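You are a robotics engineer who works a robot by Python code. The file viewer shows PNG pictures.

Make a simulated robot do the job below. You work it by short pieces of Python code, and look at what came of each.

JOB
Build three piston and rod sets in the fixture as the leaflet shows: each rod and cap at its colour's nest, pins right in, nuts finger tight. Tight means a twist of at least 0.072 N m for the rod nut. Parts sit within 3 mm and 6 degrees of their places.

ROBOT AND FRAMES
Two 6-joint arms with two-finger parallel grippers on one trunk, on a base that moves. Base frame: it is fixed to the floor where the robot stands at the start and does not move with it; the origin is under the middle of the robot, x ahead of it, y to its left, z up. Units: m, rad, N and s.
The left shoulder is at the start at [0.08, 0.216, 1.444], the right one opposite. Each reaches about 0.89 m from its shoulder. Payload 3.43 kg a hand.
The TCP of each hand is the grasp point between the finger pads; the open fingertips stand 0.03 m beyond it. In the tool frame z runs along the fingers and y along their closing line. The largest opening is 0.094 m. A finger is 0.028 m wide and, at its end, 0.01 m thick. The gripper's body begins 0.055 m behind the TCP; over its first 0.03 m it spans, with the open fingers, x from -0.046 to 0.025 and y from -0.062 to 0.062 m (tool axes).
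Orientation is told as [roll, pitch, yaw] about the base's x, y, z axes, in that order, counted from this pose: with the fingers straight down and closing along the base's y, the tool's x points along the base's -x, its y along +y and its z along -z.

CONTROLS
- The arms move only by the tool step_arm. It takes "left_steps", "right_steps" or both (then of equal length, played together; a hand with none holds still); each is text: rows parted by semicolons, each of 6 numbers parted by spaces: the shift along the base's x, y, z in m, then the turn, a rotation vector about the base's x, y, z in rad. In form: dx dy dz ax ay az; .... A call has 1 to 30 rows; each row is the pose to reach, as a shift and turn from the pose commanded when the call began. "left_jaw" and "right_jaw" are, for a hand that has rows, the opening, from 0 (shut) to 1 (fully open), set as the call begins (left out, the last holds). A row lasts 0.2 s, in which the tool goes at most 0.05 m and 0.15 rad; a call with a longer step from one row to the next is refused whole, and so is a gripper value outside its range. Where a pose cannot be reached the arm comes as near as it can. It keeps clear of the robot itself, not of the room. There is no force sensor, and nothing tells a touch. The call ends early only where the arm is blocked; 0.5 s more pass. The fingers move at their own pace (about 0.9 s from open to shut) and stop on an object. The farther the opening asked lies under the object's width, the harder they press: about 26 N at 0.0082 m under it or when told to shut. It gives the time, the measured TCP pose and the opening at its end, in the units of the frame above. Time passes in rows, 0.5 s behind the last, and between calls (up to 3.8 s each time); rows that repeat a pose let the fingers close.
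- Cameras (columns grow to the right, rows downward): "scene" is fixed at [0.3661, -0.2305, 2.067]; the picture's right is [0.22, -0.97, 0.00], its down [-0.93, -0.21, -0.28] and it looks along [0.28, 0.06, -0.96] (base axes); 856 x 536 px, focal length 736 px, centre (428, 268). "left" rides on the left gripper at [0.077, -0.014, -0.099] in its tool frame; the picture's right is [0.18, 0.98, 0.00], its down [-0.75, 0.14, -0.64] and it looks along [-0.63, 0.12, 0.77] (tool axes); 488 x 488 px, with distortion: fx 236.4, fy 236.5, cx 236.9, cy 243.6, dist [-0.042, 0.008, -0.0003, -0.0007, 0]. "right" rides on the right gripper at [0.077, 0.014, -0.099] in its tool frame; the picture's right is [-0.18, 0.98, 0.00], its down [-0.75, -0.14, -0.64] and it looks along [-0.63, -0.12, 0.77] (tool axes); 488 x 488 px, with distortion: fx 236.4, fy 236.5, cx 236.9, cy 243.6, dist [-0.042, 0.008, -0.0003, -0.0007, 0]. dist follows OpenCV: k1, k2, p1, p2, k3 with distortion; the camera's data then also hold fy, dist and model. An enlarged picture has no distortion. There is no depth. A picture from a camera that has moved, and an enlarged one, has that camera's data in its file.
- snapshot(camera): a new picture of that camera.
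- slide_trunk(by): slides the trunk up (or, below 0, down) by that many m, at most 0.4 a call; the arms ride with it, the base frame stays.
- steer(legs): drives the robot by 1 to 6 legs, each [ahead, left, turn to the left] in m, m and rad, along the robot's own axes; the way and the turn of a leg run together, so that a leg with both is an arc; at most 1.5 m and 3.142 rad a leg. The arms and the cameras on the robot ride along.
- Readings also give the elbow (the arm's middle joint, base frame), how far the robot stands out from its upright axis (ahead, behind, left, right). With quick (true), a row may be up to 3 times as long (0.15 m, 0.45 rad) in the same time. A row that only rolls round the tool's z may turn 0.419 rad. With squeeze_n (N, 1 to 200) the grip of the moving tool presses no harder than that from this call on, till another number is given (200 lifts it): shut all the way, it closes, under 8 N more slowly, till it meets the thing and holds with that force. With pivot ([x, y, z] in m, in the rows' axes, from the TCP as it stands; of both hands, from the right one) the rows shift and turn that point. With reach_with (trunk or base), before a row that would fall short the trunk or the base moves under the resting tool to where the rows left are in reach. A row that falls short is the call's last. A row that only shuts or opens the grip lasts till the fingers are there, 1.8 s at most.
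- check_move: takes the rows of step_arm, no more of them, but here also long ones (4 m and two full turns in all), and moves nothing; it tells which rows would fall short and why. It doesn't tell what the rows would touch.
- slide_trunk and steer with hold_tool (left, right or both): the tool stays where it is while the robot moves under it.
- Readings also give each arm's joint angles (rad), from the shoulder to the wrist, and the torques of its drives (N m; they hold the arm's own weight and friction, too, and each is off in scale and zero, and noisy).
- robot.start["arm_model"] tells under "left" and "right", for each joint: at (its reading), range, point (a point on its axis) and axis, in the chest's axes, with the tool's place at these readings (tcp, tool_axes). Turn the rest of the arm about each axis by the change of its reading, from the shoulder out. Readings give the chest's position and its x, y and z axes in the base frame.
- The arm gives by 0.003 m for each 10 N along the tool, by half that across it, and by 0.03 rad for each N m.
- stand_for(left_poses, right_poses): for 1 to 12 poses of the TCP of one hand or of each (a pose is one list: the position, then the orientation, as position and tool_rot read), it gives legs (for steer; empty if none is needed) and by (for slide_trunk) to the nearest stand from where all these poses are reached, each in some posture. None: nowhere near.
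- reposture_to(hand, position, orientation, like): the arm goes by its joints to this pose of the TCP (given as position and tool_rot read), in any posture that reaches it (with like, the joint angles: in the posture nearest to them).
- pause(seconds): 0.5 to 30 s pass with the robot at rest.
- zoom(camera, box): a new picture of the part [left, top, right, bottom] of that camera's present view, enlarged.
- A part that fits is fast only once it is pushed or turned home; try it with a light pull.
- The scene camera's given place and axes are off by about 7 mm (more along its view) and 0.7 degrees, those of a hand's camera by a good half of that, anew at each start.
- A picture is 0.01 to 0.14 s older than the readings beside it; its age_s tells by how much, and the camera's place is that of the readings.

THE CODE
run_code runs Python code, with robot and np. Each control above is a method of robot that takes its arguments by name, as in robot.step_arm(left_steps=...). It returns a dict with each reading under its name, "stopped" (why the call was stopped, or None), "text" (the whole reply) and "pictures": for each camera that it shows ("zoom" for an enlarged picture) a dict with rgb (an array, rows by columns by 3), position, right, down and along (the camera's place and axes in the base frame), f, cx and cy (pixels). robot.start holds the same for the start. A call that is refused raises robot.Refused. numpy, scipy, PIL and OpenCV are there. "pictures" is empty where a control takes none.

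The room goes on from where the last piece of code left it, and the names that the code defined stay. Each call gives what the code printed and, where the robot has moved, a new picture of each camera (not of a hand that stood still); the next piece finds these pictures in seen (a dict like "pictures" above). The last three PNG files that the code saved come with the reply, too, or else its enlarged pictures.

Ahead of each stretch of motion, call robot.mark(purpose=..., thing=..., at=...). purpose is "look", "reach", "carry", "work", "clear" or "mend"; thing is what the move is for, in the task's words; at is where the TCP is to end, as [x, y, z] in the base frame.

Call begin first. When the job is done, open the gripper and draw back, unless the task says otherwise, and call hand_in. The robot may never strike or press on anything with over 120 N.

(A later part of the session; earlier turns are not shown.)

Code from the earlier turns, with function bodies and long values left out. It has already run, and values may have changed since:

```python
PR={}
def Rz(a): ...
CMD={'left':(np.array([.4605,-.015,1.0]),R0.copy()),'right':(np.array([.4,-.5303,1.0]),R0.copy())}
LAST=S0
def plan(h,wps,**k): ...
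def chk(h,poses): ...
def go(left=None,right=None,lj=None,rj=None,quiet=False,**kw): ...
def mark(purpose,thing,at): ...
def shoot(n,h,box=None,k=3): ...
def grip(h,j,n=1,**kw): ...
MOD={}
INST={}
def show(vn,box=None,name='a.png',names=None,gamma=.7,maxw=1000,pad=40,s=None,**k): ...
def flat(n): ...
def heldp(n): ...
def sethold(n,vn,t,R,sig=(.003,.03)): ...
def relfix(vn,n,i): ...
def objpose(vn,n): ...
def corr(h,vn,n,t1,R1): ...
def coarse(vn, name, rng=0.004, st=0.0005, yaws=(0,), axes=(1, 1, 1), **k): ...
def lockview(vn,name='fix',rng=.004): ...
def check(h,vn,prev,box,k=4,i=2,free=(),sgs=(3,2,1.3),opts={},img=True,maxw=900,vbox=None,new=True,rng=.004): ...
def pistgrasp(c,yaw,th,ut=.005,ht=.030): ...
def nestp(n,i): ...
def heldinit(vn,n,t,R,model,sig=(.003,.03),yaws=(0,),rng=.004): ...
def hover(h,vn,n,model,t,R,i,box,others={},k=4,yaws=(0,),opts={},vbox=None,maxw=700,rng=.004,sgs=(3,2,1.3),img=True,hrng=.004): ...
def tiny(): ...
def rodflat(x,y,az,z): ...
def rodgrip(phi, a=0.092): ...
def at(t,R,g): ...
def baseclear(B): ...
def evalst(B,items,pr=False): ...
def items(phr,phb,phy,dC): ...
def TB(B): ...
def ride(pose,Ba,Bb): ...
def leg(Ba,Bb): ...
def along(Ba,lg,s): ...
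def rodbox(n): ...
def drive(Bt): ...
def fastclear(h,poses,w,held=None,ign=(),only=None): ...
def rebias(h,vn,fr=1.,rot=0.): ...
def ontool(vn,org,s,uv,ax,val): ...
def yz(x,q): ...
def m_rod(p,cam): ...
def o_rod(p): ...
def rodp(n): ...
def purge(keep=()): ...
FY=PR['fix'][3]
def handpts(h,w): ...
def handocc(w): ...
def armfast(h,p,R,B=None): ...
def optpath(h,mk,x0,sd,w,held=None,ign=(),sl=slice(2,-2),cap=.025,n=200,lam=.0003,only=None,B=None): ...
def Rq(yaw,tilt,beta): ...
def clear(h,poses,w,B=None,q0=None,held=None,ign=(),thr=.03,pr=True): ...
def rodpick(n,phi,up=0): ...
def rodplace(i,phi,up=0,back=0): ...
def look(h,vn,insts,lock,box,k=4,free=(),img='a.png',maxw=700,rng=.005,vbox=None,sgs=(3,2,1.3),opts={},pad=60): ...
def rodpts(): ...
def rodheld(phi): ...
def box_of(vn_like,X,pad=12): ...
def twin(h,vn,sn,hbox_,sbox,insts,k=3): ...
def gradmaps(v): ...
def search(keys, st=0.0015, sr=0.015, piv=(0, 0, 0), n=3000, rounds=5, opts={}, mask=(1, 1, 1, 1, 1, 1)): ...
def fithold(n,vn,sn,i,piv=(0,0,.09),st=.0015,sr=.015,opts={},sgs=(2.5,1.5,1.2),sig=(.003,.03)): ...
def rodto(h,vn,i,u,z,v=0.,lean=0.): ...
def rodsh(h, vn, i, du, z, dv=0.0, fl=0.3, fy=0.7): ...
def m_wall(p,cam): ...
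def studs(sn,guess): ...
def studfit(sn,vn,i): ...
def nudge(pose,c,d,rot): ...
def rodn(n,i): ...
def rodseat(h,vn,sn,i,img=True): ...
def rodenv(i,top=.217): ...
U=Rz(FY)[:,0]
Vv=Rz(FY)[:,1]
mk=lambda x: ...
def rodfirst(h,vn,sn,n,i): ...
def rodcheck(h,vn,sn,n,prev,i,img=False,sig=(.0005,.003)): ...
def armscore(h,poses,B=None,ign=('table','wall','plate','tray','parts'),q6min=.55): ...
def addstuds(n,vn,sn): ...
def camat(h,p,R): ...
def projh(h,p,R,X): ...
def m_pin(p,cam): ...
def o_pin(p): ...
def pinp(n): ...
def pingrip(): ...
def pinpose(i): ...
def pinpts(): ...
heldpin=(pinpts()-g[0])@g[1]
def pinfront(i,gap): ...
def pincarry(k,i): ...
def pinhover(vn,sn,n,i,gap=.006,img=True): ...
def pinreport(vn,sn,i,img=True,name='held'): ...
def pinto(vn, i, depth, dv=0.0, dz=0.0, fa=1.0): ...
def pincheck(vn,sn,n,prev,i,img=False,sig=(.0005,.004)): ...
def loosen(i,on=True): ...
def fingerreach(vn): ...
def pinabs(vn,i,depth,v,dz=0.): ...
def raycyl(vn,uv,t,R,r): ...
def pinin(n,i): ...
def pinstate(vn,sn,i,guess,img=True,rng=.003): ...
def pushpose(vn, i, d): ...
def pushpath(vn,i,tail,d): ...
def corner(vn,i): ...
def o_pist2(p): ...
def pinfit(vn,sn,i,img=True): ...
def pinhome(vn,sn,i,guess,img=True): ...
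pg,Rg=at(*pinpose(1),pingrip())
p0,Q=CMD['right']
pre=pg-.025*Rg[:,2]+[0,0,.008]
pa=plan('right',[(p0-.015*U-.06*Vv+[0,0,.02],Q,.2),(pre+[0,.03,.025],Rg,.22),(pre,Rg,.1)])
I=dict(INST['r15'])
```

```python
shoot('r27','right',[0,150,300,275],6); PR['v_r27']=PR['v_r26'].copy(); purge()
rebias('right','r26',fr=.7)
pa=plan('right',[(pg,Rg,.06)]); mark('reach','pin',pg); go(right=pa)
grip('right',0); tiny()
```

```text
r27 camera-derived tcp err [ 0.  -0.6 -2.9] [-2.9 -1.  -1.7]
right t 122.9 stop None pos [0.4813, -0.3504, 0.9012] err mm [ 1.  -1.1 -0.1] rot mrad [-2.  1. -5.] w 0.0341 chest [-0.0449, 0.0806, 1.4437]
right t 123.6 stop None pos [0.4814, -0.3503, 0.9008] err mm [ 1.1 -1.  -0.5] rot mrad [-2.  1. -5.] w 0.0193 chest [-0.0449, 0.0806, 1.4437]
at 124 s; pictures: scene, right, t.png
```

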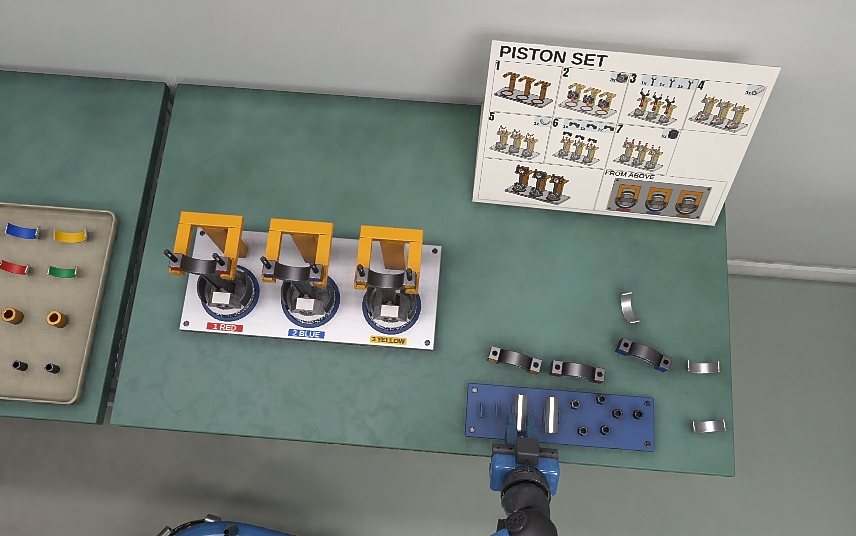

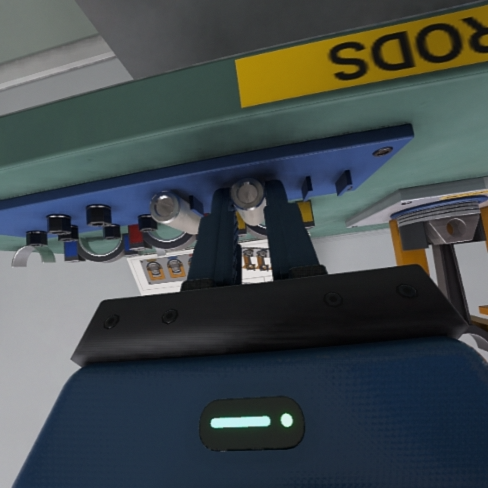

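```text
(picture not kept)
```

```python
pa=pincarry(1,1); print(len(pa))
# reach of the later push poses in nest 1
ph,Rh=at(*pinfront(1,-.03),pingrip()); print(ph, armscore('right',[(ph,Rh),pa[-1],(ph+.03*U+[0,-.013,0],Rh)]))
chk('right',pa+[(ph,Rh)])
```

```text
right ik err 0.0 q end [-0.68  0.18  1.45 -0.45 -0.96  0.67] max dq 0.17 lim margin [1.16 0.99 0.73 2.24 0.91 2.04]
   held-n1 -6@19, held-cr11 2@0, held-cr1-1 2@0, held-tray 4@0, finger-cr11 5@0, finger-cr1-1 5@0, finger-tray 6@0, held-caps 7@4, held-table 11@0, finger-table 13@0
every row is in reach
20
[0.5405 0.1518 0.9282] (np.float64(0.13248453753352485), np.float64(0.0905052908226455))
every row is in reach
at 124 s; pictures: scene
```

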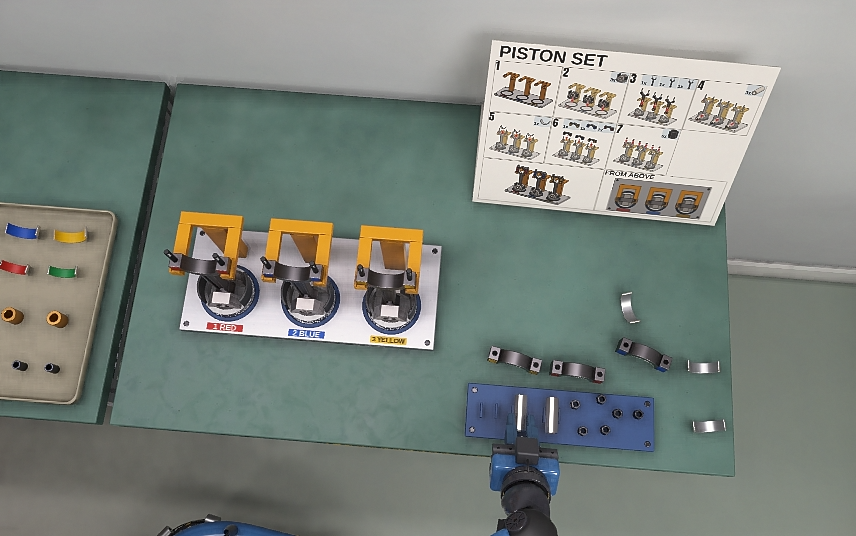

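```python
mark('carry','pin to nest 1',pa[-1][0]); go(right=pa)
tip,tail=pinhover('r28','s31','hp1a',1)
```

```text
right t 128.0 stop None pos [0.5047, 0.1439, 0.9289] err mm [-0.1 -2.8  0.7] rot mrad [-2.  2. -5.] w 0.0193 chest [-0.0447, 0.0807, 1.4437]
r28 camera-derived tcp err [-0.3  0.6 -0.9] [-2.4  1.9 -4.8]
(np.float64(0.8369517074260436), array([-0.002 ,  0.0025, -0.0015]), 0)
('r28', 'fix') 606 med 0.56; ('r28', 'P1') 220 med 0.52; ('s31', 'P1') 145 med 0.64; ('r28', 'held') 208 med 0.16; ('s31', 'held') 50 med 0.2; 
tip vs bore mouth [-5.83 -2.72 -0.18] tail [-61.5   -2.13   0.2 ] piston [ 0.4   0.26 -0.42 -0.1   0.02  4.72] tcp err [ 1.2 -2.3  1. ] [-2.3  4.7 -5.3]
a.png origin 1216 982 scale 1.3585
b.png origin 1160 1703 scale 1.5135
at 128 s; pictures: scene, right, a.png, b.png
```

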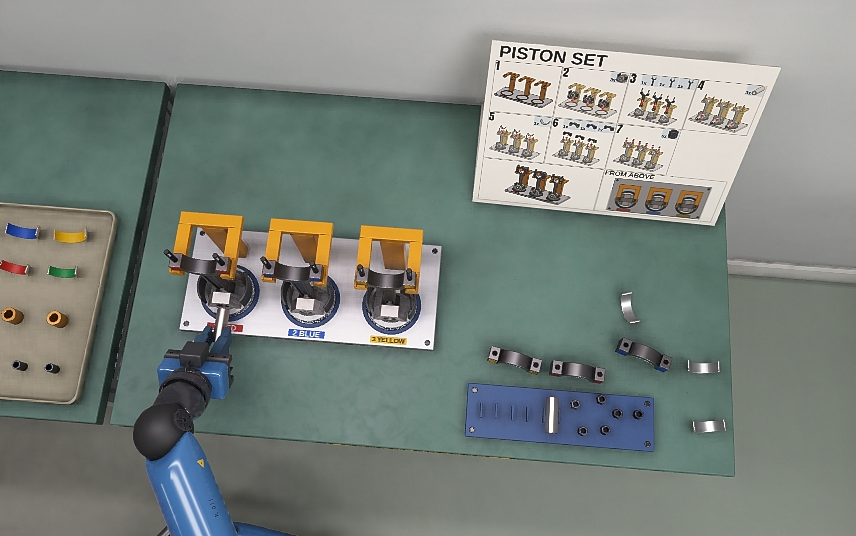

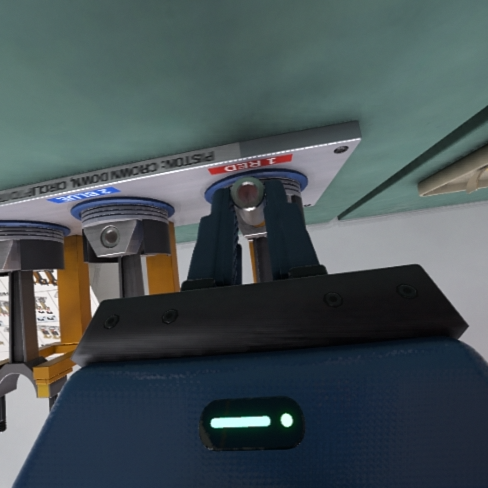

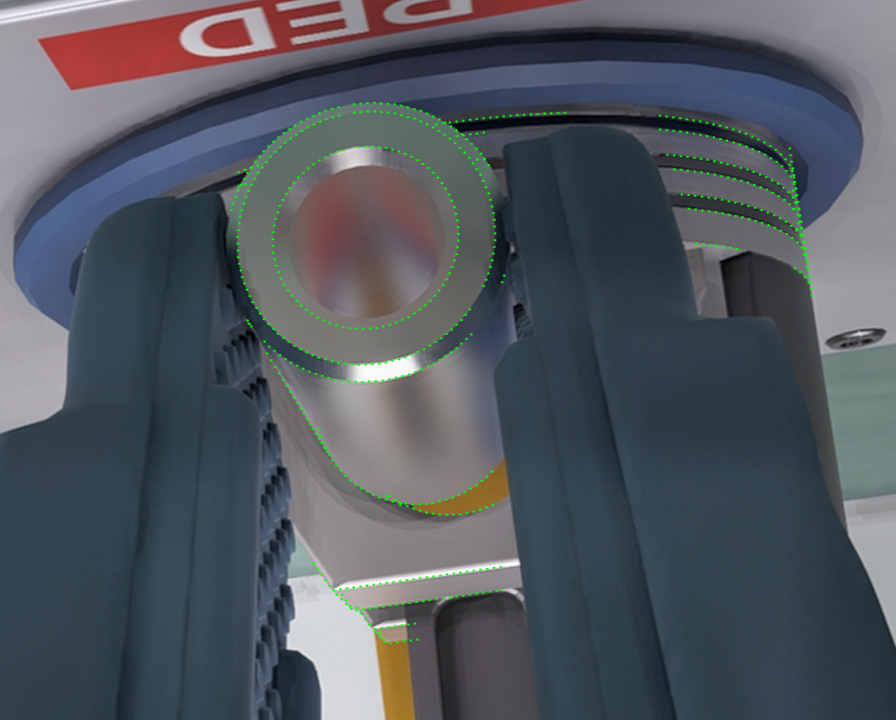

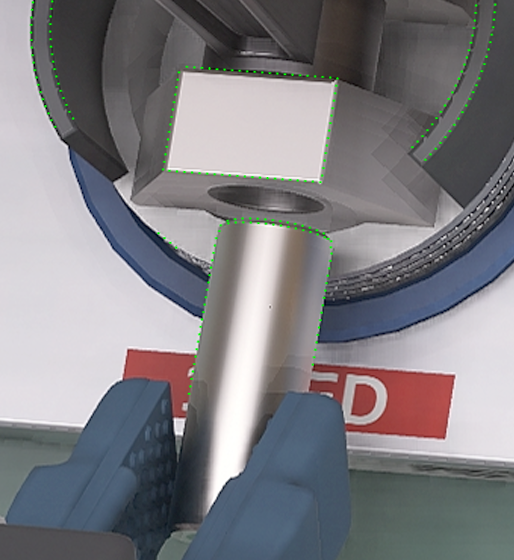

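```python
g=pinto('r28',1,-.002,fa=.9); print((g[0]-CMD['right'][0])@Rz(FY)*1000)
mark('carry','pin to nest 1',g[0]); go(right=plan('right',[(*g,.02)],smooth=.2))
tip,tail=pincheck('r29','s32','hp1b','hp1a',1)
```

```text
[ 3.6568  2.2724 -0.2039]
right t 128.7 stop None pos [0.5083, 0.149, 0.9277] err mm [ 0.2 -0.5 -0.3] rot mrad [-2.  1. -3.] w 0.0193 chest [-0.0446, 0.0808, 1.4437]
r29 camera-derived tcp err [1. 1. 1.] [-1.3  0.4 -2. ]
('r29', 'fix') 658 med 0.49; ('r29', 'P1') 220 med 0.49; ('r29', 'P2') 888 med 0.32; ('s32', 'P1') 169 med 0.74; ('r29', 'held') 188 med 0.15; ('s32', 'held') 50 med 0.23; 
slip [-0.  -0.   0.   0.9 -0.2  0.9]
tip vs bore mouth [-1.97  0.23 -0.19] tail [-57.65   0.51  -0.25] piston [ 0.26  0.23 -0.33 -0.06  0.08  6.91] tcp err [ 1.  -2.3  0.8] [-1.4  3.4 -3.8]
at 129 s; pictures: scene, right, t.png
```

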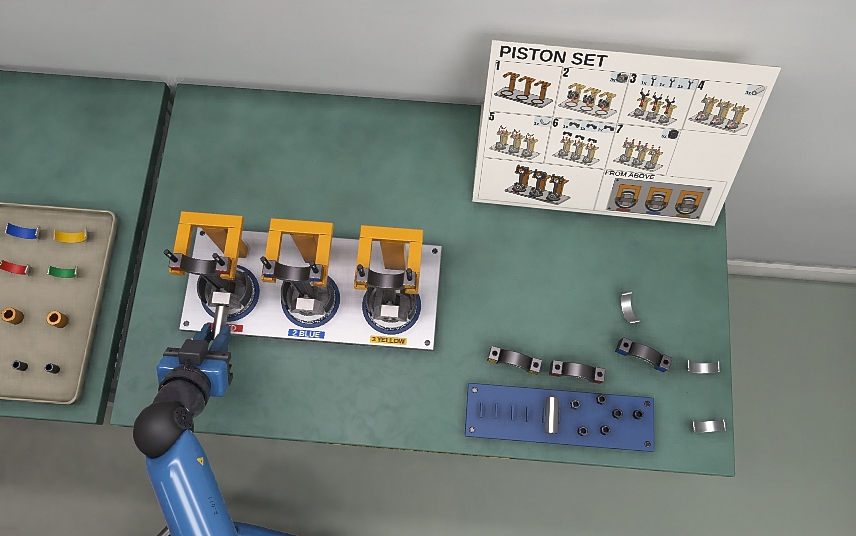

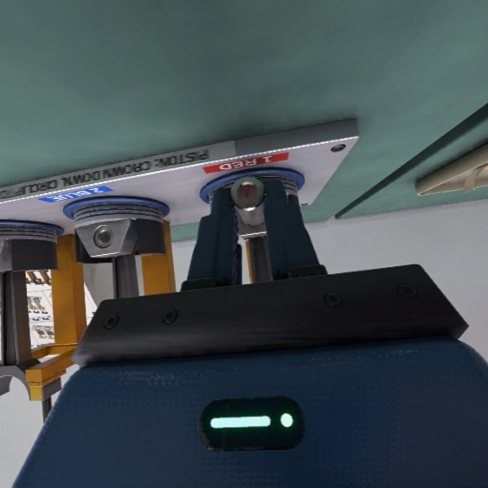

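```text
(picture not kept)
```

```python
loosen(1)
g=pinto('r29',1,.008,dz=.0001,fa=0); print((g[0]-CMD['right'][0])@Rz(FY)*1000)
mark('work','pin into nest 1',g[0]); go(right=plan('right',[(*g,.015)],smooth=.2))
tip,tail=pincheck('r30','s33','hp1c','hp1b',1,img=True)
```

```text
[ 9.974  -0.1601  0.2891]
right t 130.2 stop None pos [0.5184, 0.1504, 0.9284] err mm [ 0.4 -0.4  0.1] rot mrad [-3.  5. -3.] w 0.0193 chest [-0.0447, 0.0807, 1.4437]
r30 camera-derived tcp err [ 0.1 -0.1 -0.7] [-3.   2.6 -1.9]
('r30', 'fix') 674 med 0.51; ('r30', 'P1') 402 med 0.46; ('r30', 'P2') 819 med 0.33; ('s33', 'P1') 168 med 0.51; ('r30', 'held') 170 med 0.14; ('s33', 'held') 22 med 0.15; 
slip [-0.   0.   0.   0.1  0.   0.1]
tip vs bore mouth [ 7.86 -0.21  0.18] tail [-47.81   0.24   0.21] piston [ 0.59 -0.04 -0.29 -0.96  0.13  9.98] tcp err [ 1.2 -2.8  1. ] [-2.   5.  -3.6]
a.png origin 936 750 scale 1.3585
b.png origin 1162 1703 scale 1.5135
at 130 s; pictures: scene, right, a.png, b.png
```

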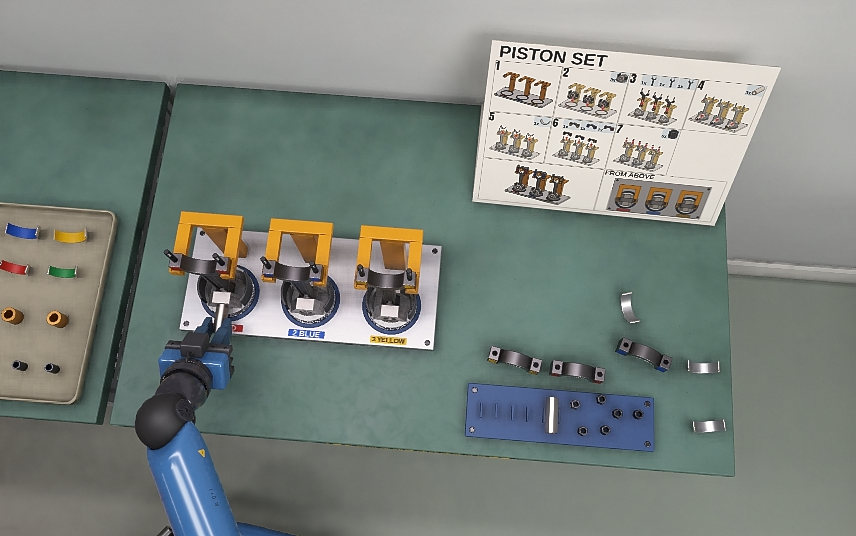

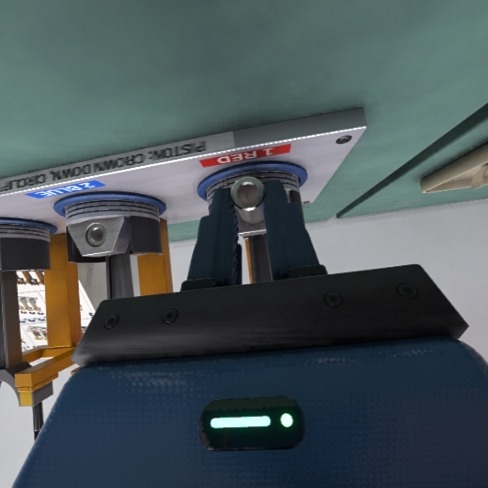

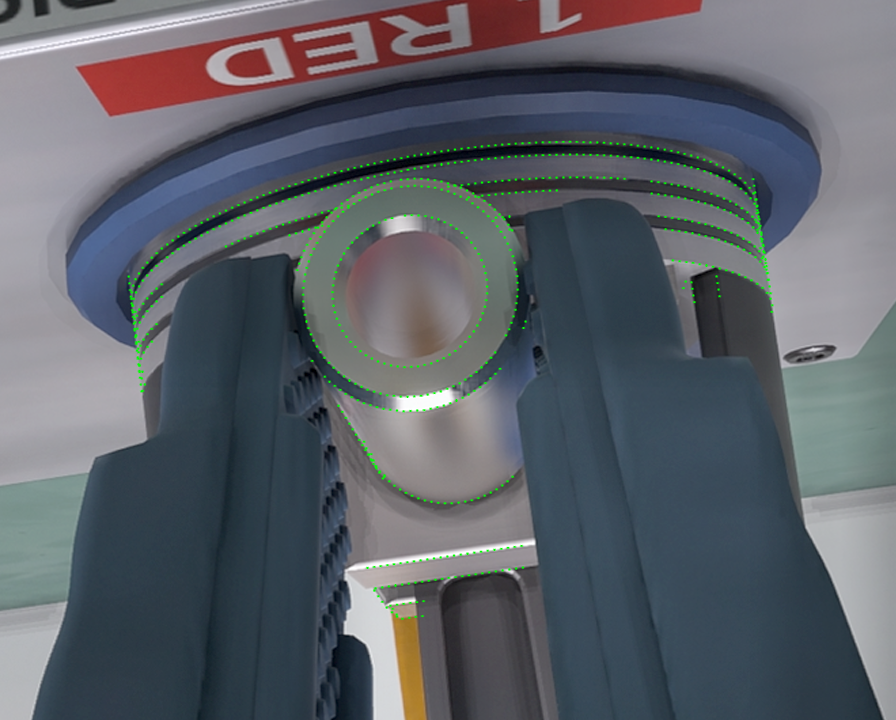

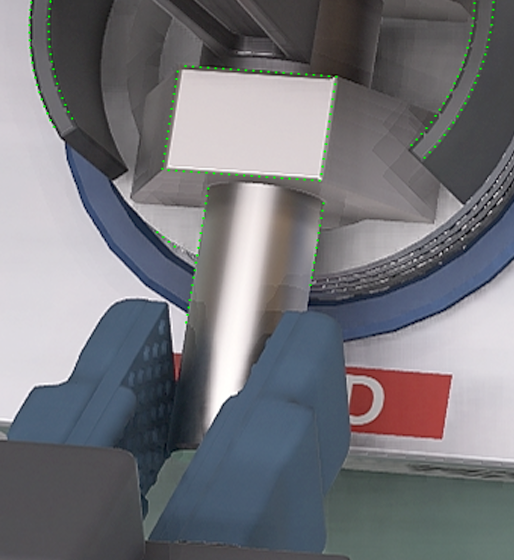

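```python
g=pinabs('r30',1,.0245,.0002,.0001); print((g[0]-CMD['right'][0])@Rz(FY)*1000)
mark('work','pin into nest 1',g[0]); go(right=plan('right',[(*g,.02)],smooth=.2))
tip,tail=pincheck('r31','s34','hp1d','hp1c',1,img=False)
```

```text
[16.6335  0.6296 -0.1896]
right t 131.4 stop None pos [0.5355, 0.1523, 0.9285] err mm [ 1.1 -1.4  0.4] rot mrad [-2.  2. -6.] w 0.0193 chest [-0.0452, 0.0797, 1.4438]
r31 camera-derived tcp err [-0.8  0.9 -1.3] [-2.4  3.3 -4.6]
('r31', 'fix') 686 med 0.49; ('r31', 'P1') 648 med 0.23; ('r31', 'P2') 755 med 0.38; ('s34', 'P1') 165 med 0.59; ('r31', 'held') 172 med 0.18; ('s34', 'held') 9 med 0.37; 
slip [-0.  -0.   0.   0.6 -0.1  0.6]
tip vs bore mouth [24.44 -0.17  0.02] tail [-31.24   0.5    0.13] piston [ 0.66  0.01 -0.27 -0.42 -1.8  10.71] tcp err [ 1.2 -2.9  1. ] [-2.9  4.4 -5.9]
at 131 s; pictures: scene, right, t.png
```

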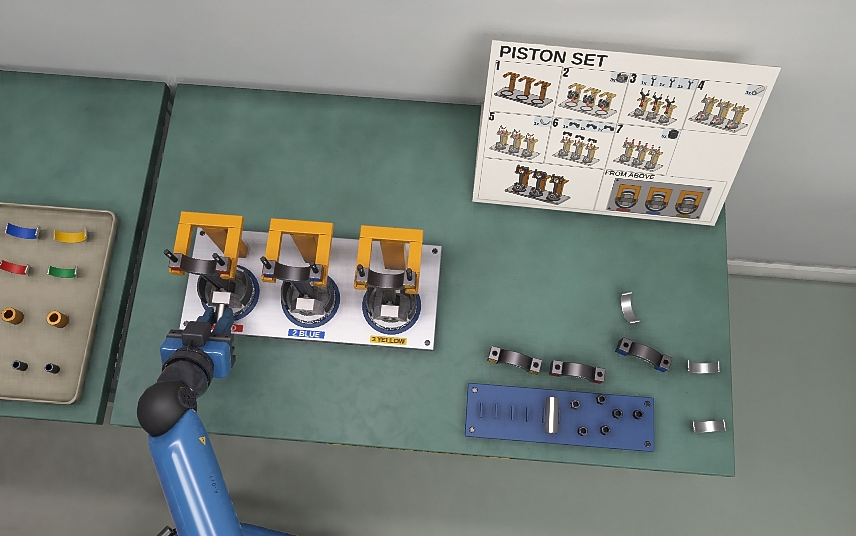

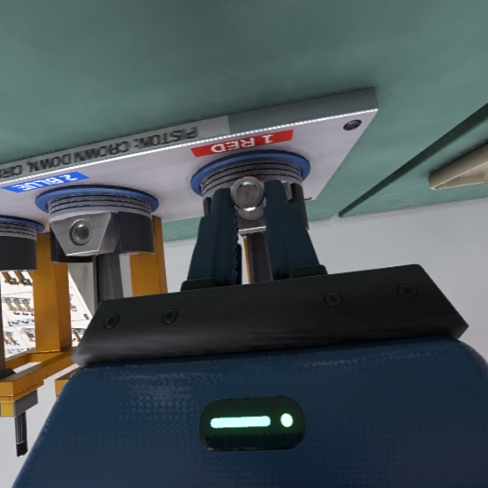

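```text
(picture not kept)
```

```python
g=pinabs('r31',1,.028,.0000,.0001); print((g[0]-CMD['right'][0])@Rz(FY)*1000)
mark('work','pin into nest 1',g[0]); go(right=plan('right',[(*g,.02)],smooth=.1))
grip('right',.40)
tip,tail=pinstate('r32','s35',1,.028); WP=LAST['right_width']; print(WP)
```

```text
[ 3.6181  0.2012 -0.042 ]
right t 132.1 stop None pos [0.5389, 0.1524, 0.9278] err mm [ 0.9 -2.  -0.2] rot mrad [-2.  0. -6.] w 0.0193 chest [-0.0457, 0.0795, 1.4439]
right t 132.9 stop None pos [0.5391, 0.1527, 0.9274] err mm [ 1.1 -1.7 -0.6] rot mrad [-2.  0. -6.] w 0.0371 chest [-0.0456, 0.0797, 1.4438]
r32 camera-derived tcp err [ 0.1 -0.8 -1.3] [-2.2 -0.9 -2.5]
('r32', 'fix') 695 med 0.45; ('r32', 'P1') 685 med 0.23; ('r32', 'P2') 728 med 0.35; ('s35', 'P1') 166 med 0.66; ('r32', 'pin') 218 med 0.19; ('s35', 'pin') 10 med 0.27; 
sd [0.304  0.1106 0.1779 4.9514 3.6519]
tip vs bore mouth [27.7  -0.07 -0.35] tail [-27.98   0.05  -0.59] piston [ 0.69 -0.04 -0.35 -0.68 -0.66  6.49] tcp err [ 1.1 -3.   0.3] [-2.4  1.6 -5.2]
a.png origin 924 723 scale 1.3585
b.png origin 1162 1702 scale 1.5135
0.0371
at 133 s; pictures: scene, right, a.png, b.png
```

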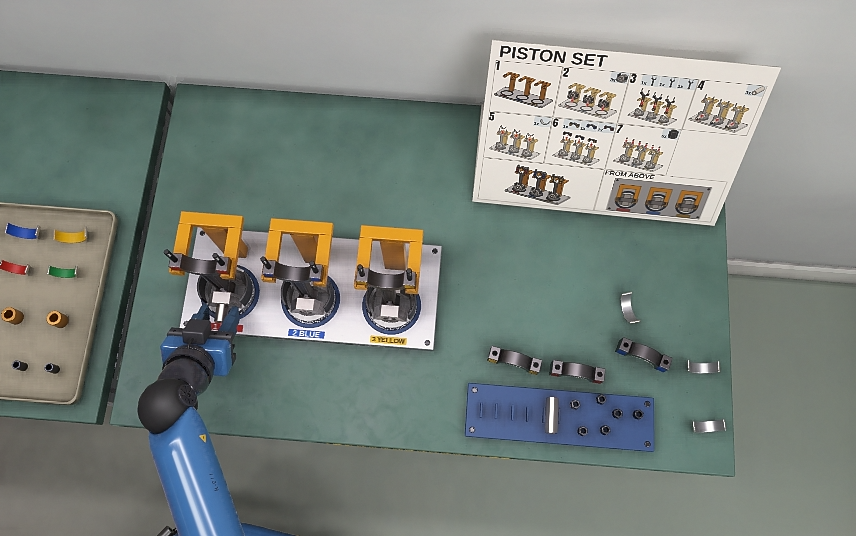

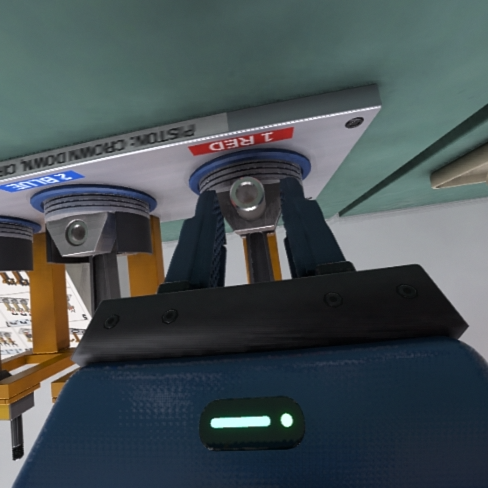

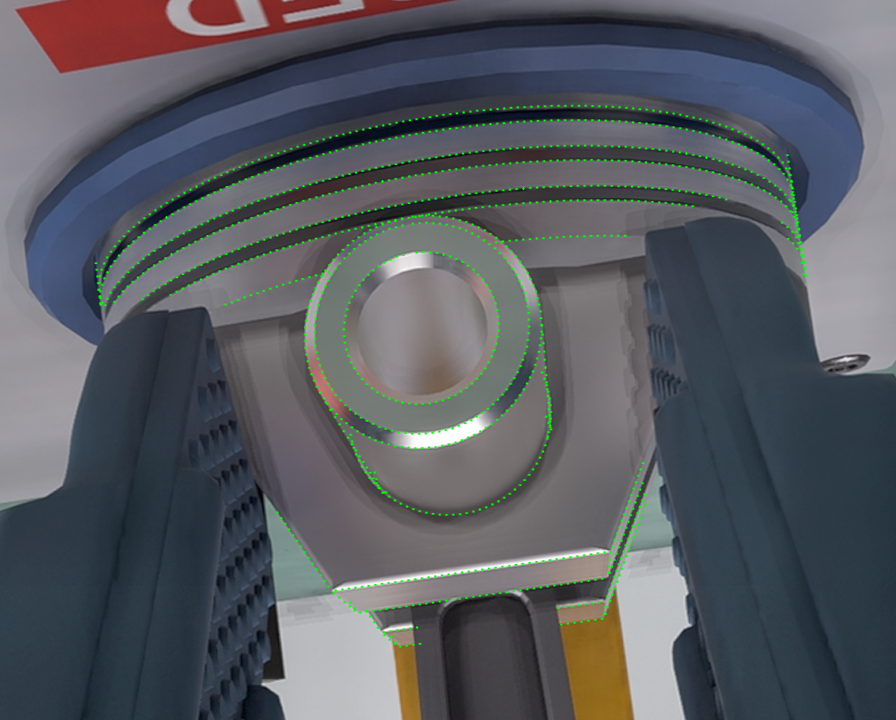

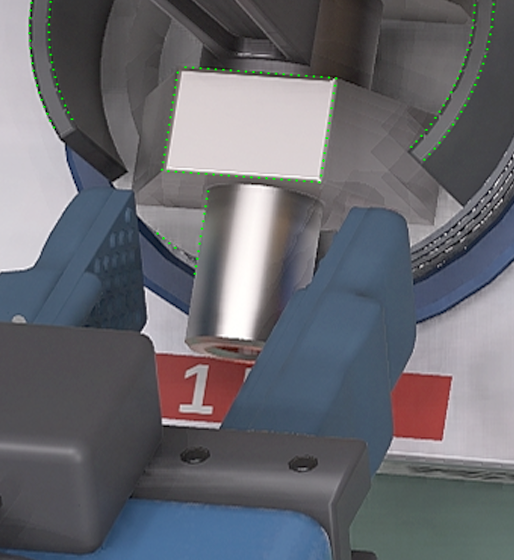

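```python
pa=pushpath('r32',1,tail[0],-.011); print(len(pa),armscore('right',pa)); chk('right',pa+[pushpose('r32',1,.002)]); print({k:LAST[k] for k in LAST if 'elbow' in k or 'torq' in k})
```

```text
11 (np.float64(0.16915683225716985), np.float64(0.07348268004613209))
every row is in reach
{'left_joint torques': [0.63, 8.07, 0.88, 5.93, 1.01, 0.84, -0.08], 'left_elbow': [0.0376, 0.3069, 1.0812], 'right_joint torques': [0.26, 10.11, 0.18, 9.01, -0.08, 0.6, 0.01], 'right_elbow': [0.139, -0.0582, 1.1044]}
at 133 s; pictures: scene
```

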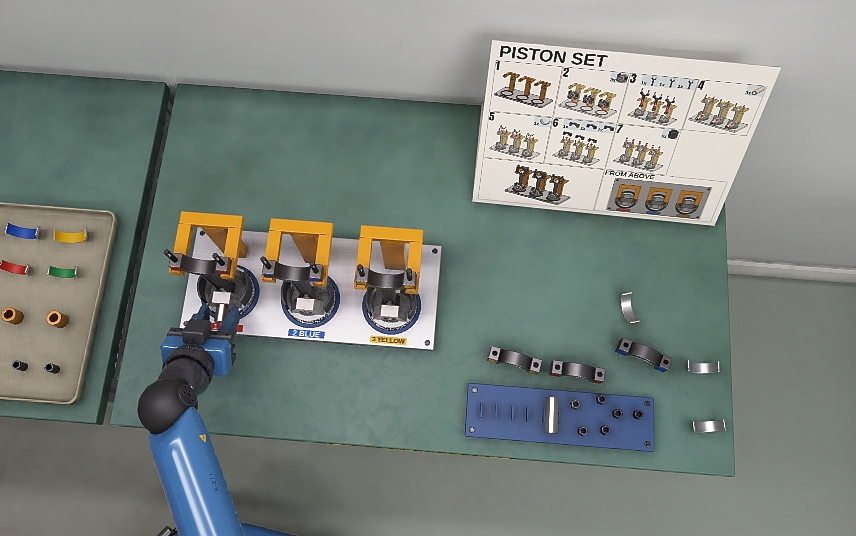

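```python
mark('work','pin into nest 1',pa[-1][0]); go(right=pa)
tip,tail=pinstate('r33','s36',1,.0447); print((corner('r33',1)*1000).round(2))
```

```text
right t 135.6 stop None pos [0.5339, 0.1274, 0.9221] err mm [ 0.4 -1.9  0.3] rot mrad [-2.  0. -6.] w 0.0371 chest [-0.046, 0.0802, 1.4433]
r33 camera-derived tcp err [-0.7 -0.5  0.5] [-1.5  0.4 -3.1]
('r33', 'fix') 722 med 0.55; ('r33', 'P1') 836 med 0.26; ('r33', 'P2') 974 med 0.32; ('s36', 'P1') 168 med 0.51; ('r33', 'pin') 49 med 0.23; ('s36', 'pin') 27 med 0.26; 
sd [0.2167 0.1616 0.1844 5.6288 5.4834]
tip vs bore mouth [44.46 -0.15 -0.25] tail [-11.22  -0.19  -0.3 ] piston [ 0.65  0.01 -0.37 -0.14  0.72  6.72] tcp err [ 0.3 -3.   1. ] [-2.5  3.1 -4.7]
a.png origin 1104 751 scale 1.3585
b.png origin 1162 1702 scale 1.5135
[-11.79  -5.15   5.83]
at 136 s; pictures: scene, right, a.png, b.png
```

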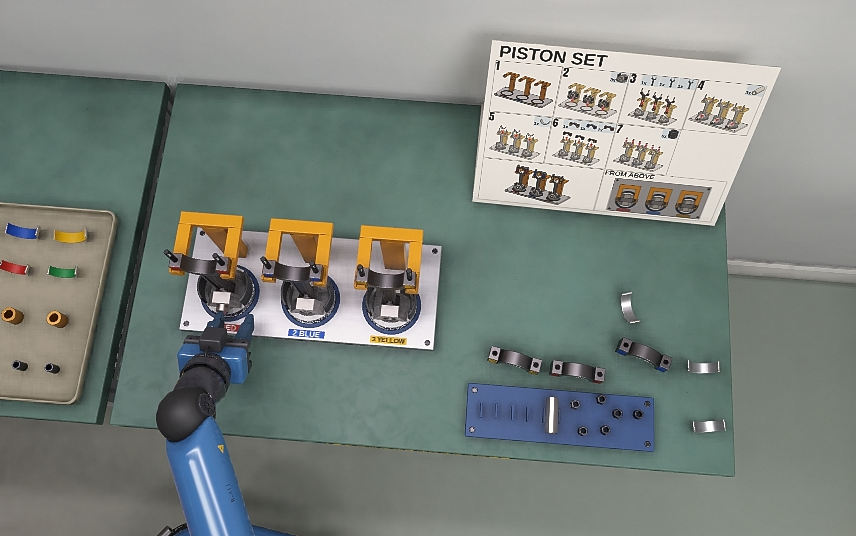

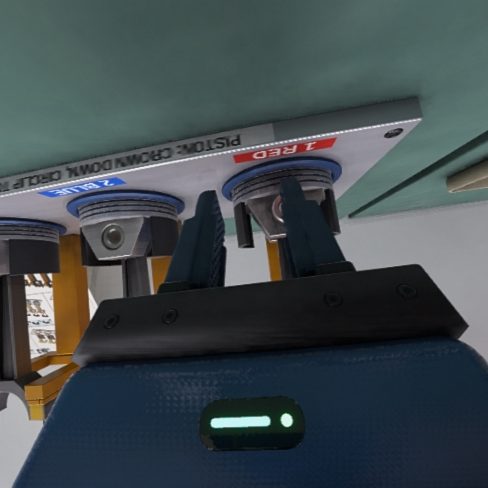

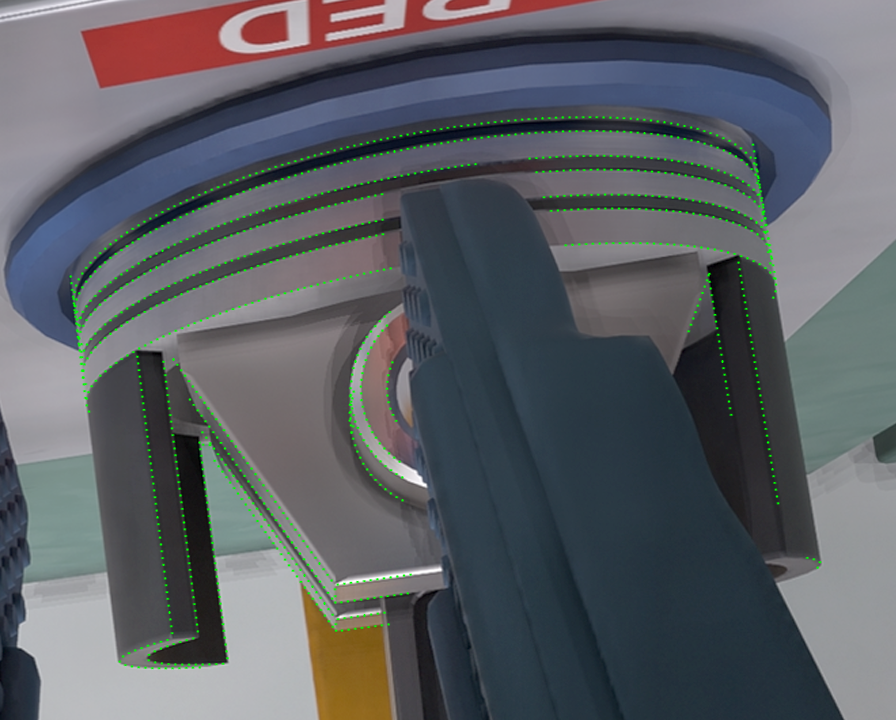

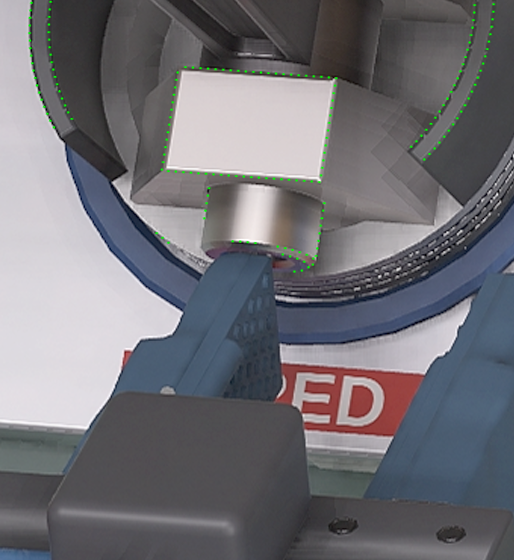

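```python
g=pushpose('r33',1,.0023); print((g[0]-CMD['right'][0])@Rz(FY)*1000)
mark('work','pin home in nest 1',g[0]); go(right=plan('right',[(*g,.015)],smooth=.2))
tip,tail=pinhome('r34','s37',1,.0576)
```

```text
[14.0884 -0.1455 -0.6279]
right t 137.2 stop None pos [0.546, 0.1295, 0.9221] err mm [-1.5 -1.7  0.9] rot mrad [-1.  0. -2.] w 0.0372 chest [-0.0452, 0.0799, 1.4434]
r34 camera-derived tcp err [-1.9 -0.3 -0. ] [-0.5  0.2 -0.2]
('r34', 'fix') 741 med 0.55; ('r34', 'P1') 988 med 0.22; ('r34', 'P2') 944 med 0.33; ('s37', 'P1') 162 med 0.67; ('r34', 'pin') 22 med 1.09; 
sd [1.0554 0.0996 0.1452 0.9989 0.9903]
tip vs bore mouth [57.83 -0.09 -0.22] tail [ 2.15 -0.09 -0.22] piston [ 0.65 -0.01 -0.35 -0.05  0.67  6.3 ] tcp err [-0.9 -2.9  1.8] [-1.2  2.7 -3. ]
a.png origin 1111 727 scale 1.3585
b.png origin 1162 1702 scale 1.5135
corner [ 1.12 -5.05  6.02]
at 137 s; pictures: scene, right, a.png, b.png
```

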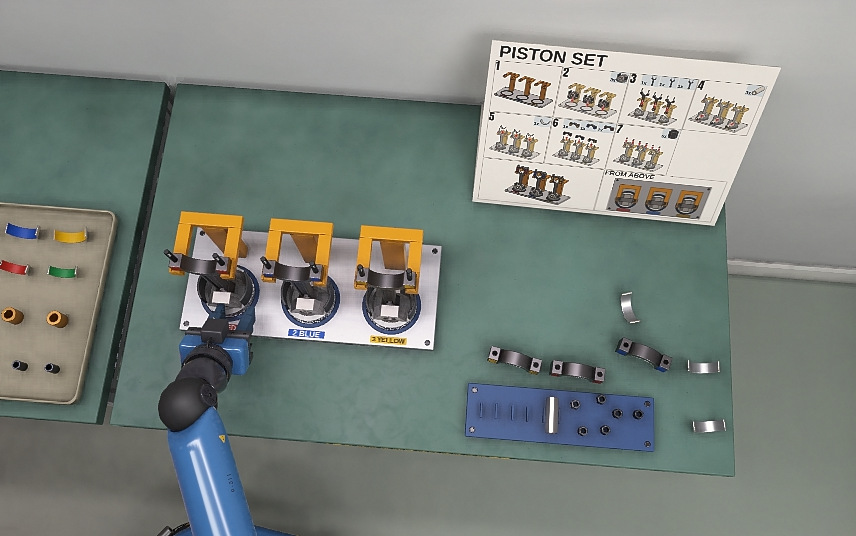

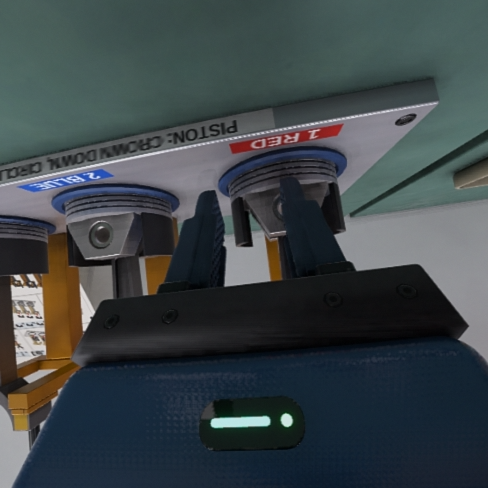

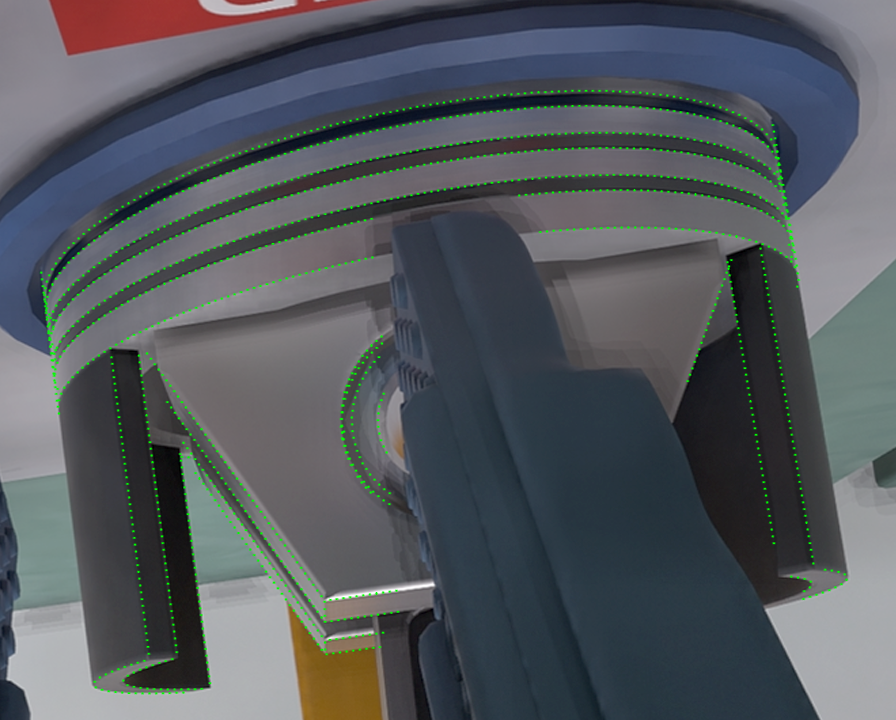

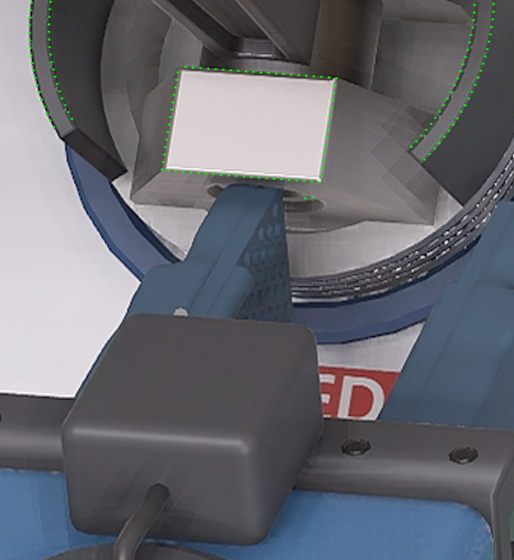

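```python
loosen(1,False); PR['P1'][3:5]=0
pg,Rg=at(*pinpose(2),pingrip()); p0,Q=CMD['right']
pre=pg-.025*Rg[:,2]+[0,0,.008]
pa=plan('right',[(p0-.04*U+[0,0,.006],Q,.1),(p0-.06*U-.06*Vv+[0,0,.02],Q,.2),(pre+[0,.03,.025],Rg,.22),(pre,Rg,.1)])
clear('right',pa,.034,thr=.02); chk('right',pa); print(len(pa)); tiny()
```

```text
right ik err 0.0 q end [ 0.77  0.14  1.48  0.65 -1.17 -1.03] max dq 0.17 lim margin [1.1  1.02 0.71 2.21 0.81 1.97]
   finger-n1 -10@0, finger-plate 16@0, finger-pin2 19@16
every row is in reach
18
at 137 s; pictures: scene, t.png
```

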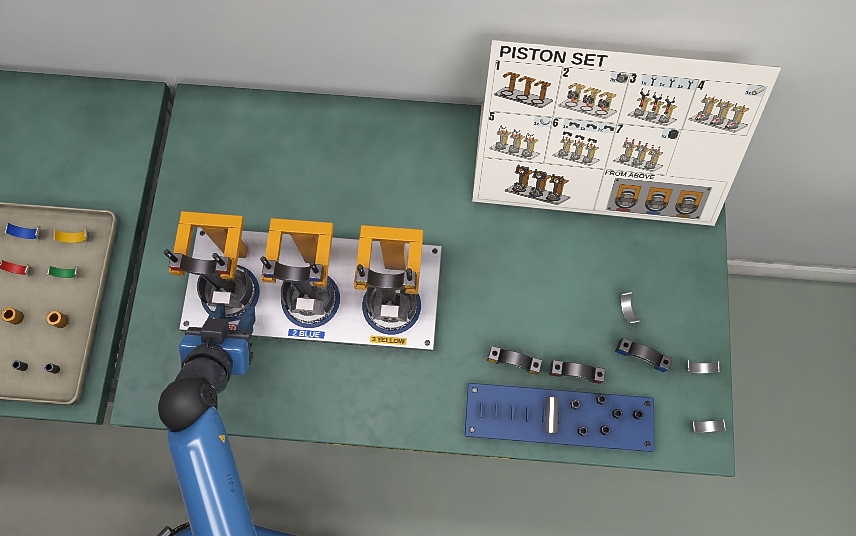

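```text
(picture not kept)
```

```python
mark('reach','pin',pg); go(right=pa,rj=.36)
I=dict(INST['r15']); I.pop('pin0'); I.pop('pin1')
look('right','r35',I,'pin2',[0,100,488,275],k=5,rng=.004)
clear('right',[(pg,Rg)],.034,thr=.02); print([ (n,((np.r_[PR[n][:2],0]-np.r_[PR['pin2'][:2],0])@Rz(FY)*1000).round(0)) for n in ['n0','n1','n2','n3','n4','n5']])
```

```text
right t 141.2 stop None pos [0.4693, -0.403, 0.9268] err mm [-0.6 -2.  -0.2] rot mrad [-2. -2.  1.] w 0.0342 chest [-0.0451, 0.0805, 1.4419]
r35 camera-derived tcp err [-1.3 -1.5 -0.2] [-3.5 -3.4 -1.3]
lock (np.float64(1.9019137466061589), array([-0.0015, -0.001 , -0.0005]), 0)
('r35', 'pin2') 231 med 0.15; ('r35', 'fix') 205 med 0.54; ('r35', 'P3') 480 med 0.33; 
true tcp err [ 0.2 -0.6  0.3] [-3.1 -3.3 -2.4]
a.png origin 1098 685 scale 0.5047
right ik err 0.0 q end [ 0.74  0.19  1.35  0.67 -1.08 -1.07] max dq  lim margin [1.13 1.34 1.21 2.19 0.93 1.94]
   finger-tray 2@0, finger-cr21 5@0, finger-cr2-1 5@0, finger-pin2 7@0, finger-table 10@0, finger-cr1-1 10@0
[('n0', array([ 21., -37.,   0.])), ('n1', array([-20., -50.,   0.])), ('n2', array([ 32., -78.,   0.])), ('n3', array([-16., -85.,   0.])), ('n4', array([  12., -104.,    0.])), ('n5', array([  13., -137.,    0.]))]
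at 141 s; pictures: scene, right, a.png
```

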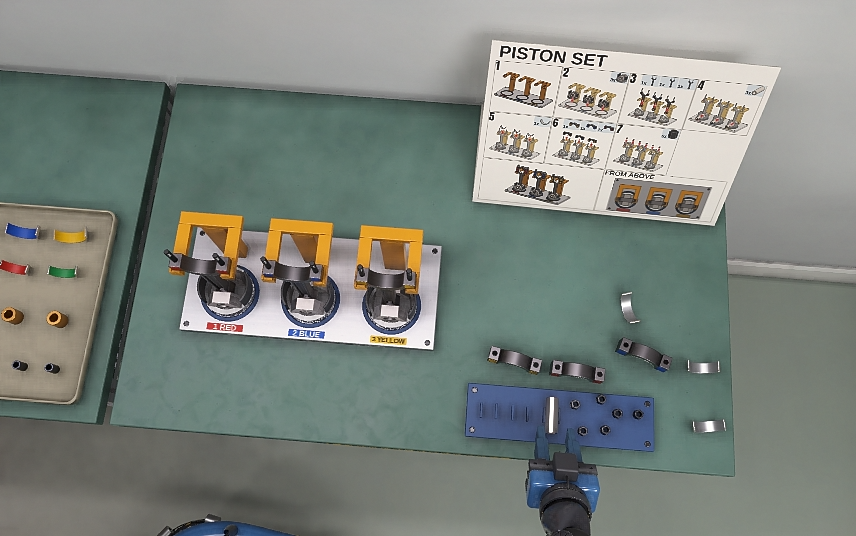

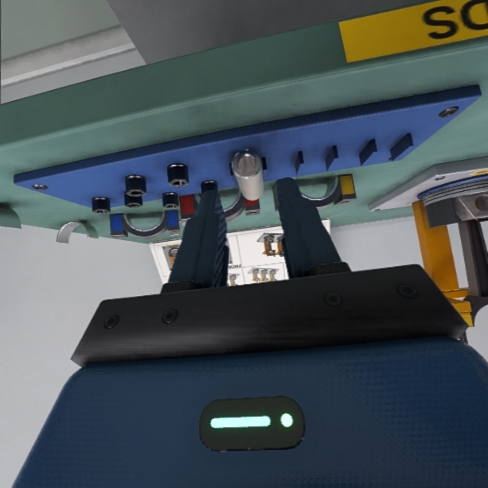

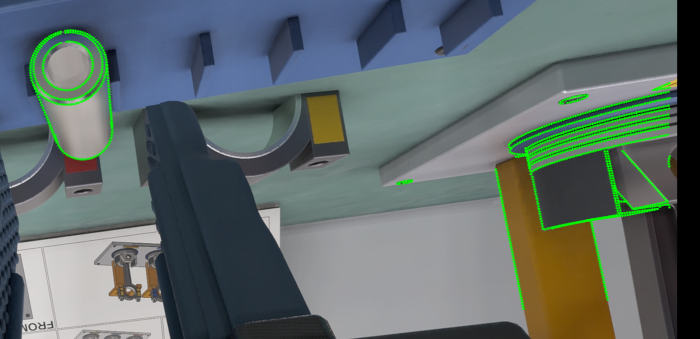

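```python
rebias('right','r35',fr=.7)
pa=plan('right',[(pg+[0,0,.0003],Rg,.06)]); mark('reach','pin',pg); go(right=pa)
grip('right',0)
shoot('r36','right',[0,150,300,275],6); purge()
pa=pincarry(2,3); print(len(pa)); tiny()
```

```text
right t 142.4 stop None pos [0.4886, -0.4011, 0.9013] err mm [ 1.2 -2.6 -0.3] rot mrad [-2. -2.  1.] w 0.0342 chest [-0.0451, 0.0806, 1.4419]
right t 143.4 stop None pos [0.4887, -0.4012, 0.9011] err mm [ 1.3 -2.7 -0.5] rot mrad [-3. -4.  1.] w 0.019 chest [-0.045, 0.0805, 1.4419]
r36 camera-derived tcp err [ 0.6 -1.8  0.2] [-4.6 -3.  -0.1]
right ik err 0.0 q end [ 0.01  0.02  1.63  0.14 -0.88 -0.2 ] max dq 0.14 lim margin [1.13 1.08 0.82 2.2  0.88 1.94]
   held-n3 -6@13, held-cr2-1 2@0, held-cr21 2@0, held-caps 4@4, held-tray 4@0, finger-cr2-1 5@0, finger-cr21 5@0, finger-tray 6@0, held-table 11@0, finger-table 13@0
every row is in reach
14
at 143 s; pictures: scene, right, t.png
```

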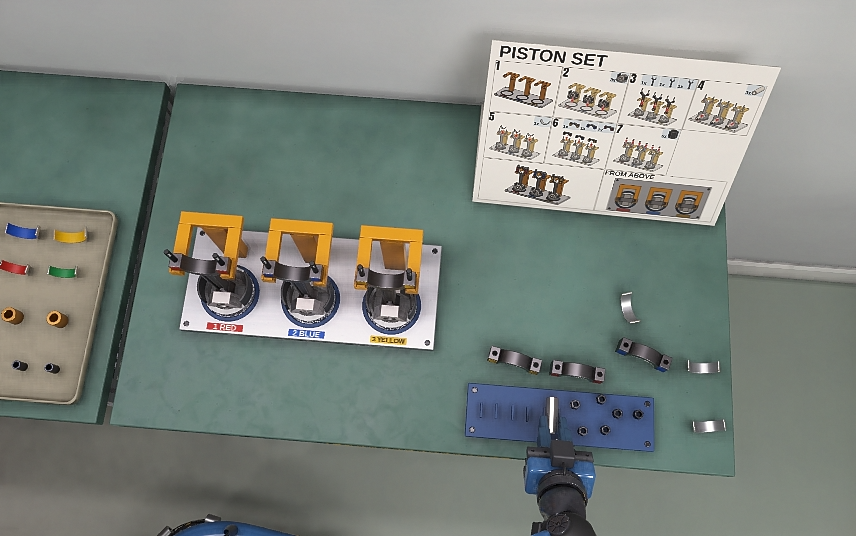

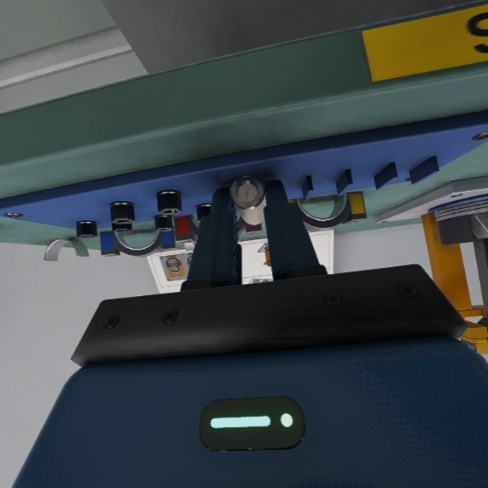

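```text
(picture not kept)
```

```python
p0,Q=CMD['right']; ph,Rh=pa[-1]
pa=plan('right',[(p0+[0,0,.04],Q,.09),(ph-.035*U+[0,0,.006],Rh,.2),(ph,Rh,.06)]); clear('right',pa,.02,held=heldpin,thr=.015)
mark('carry','pin to nest 3',pa[-1][0]); go(right=pa)
tip,tail=pinhover('r37','s38','hp2a',3)
```

```text
right ik err 0.0 q end [ 0.01  0.02  1.63  0.14 -0.88 -0.2 ] max dq 0.13 lim margin [1.13 1.08 0.81 2.2  0.85 1.94]
   held-n3 -6@14, held-cr2-1 2@0, held-cr21 2@0, held-tray 4@0, finger-cr2-1 6@0, finger-cr21 6@0, finger-tray 6@0, held-caps 11@5, held-table 12@0, finger-table 14@0
right t 146.8 stop None pos [0.5437, -0.1215, 0.9288] err mm [ 0.5 -1.5  0.6] rot mrad [-2. -3. -1.] w 0.019 chest [-0.0449, 0.0806, 1.4419]
r37 camera-derived tcp err [-0.4 -0.7 -0.4] [-5.5 -2.4 -2.5]
(np.float64(0.9785648647752198), array([-0.002, -0.   , -0.001]), 0)
('r37', 'fix') 596 med 0.45; ('r37', 'P3') 212 med 0.55; ('s38', 'P3') 137 med 0.85; ('r37', 'held') 212 med 0.23; ('s38', 'held') 42 med 0.45; 
tip vs bore mouth [-6.65 -1.49 -0.43] tail [-62.32  -1.67  -0.06] piston [ 0.75 -0.58 -0.46 -0.09  0.03 -3.24] tcp err [ 0.7 -0.9  1. ] [-4.1  0.1 -3.4]
a.png origin 1208 981 scale 1.3585
b.png origin 2163 1782 scale 1.5135
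at 147 s; pictures: scene, right, a.png, b.png
```

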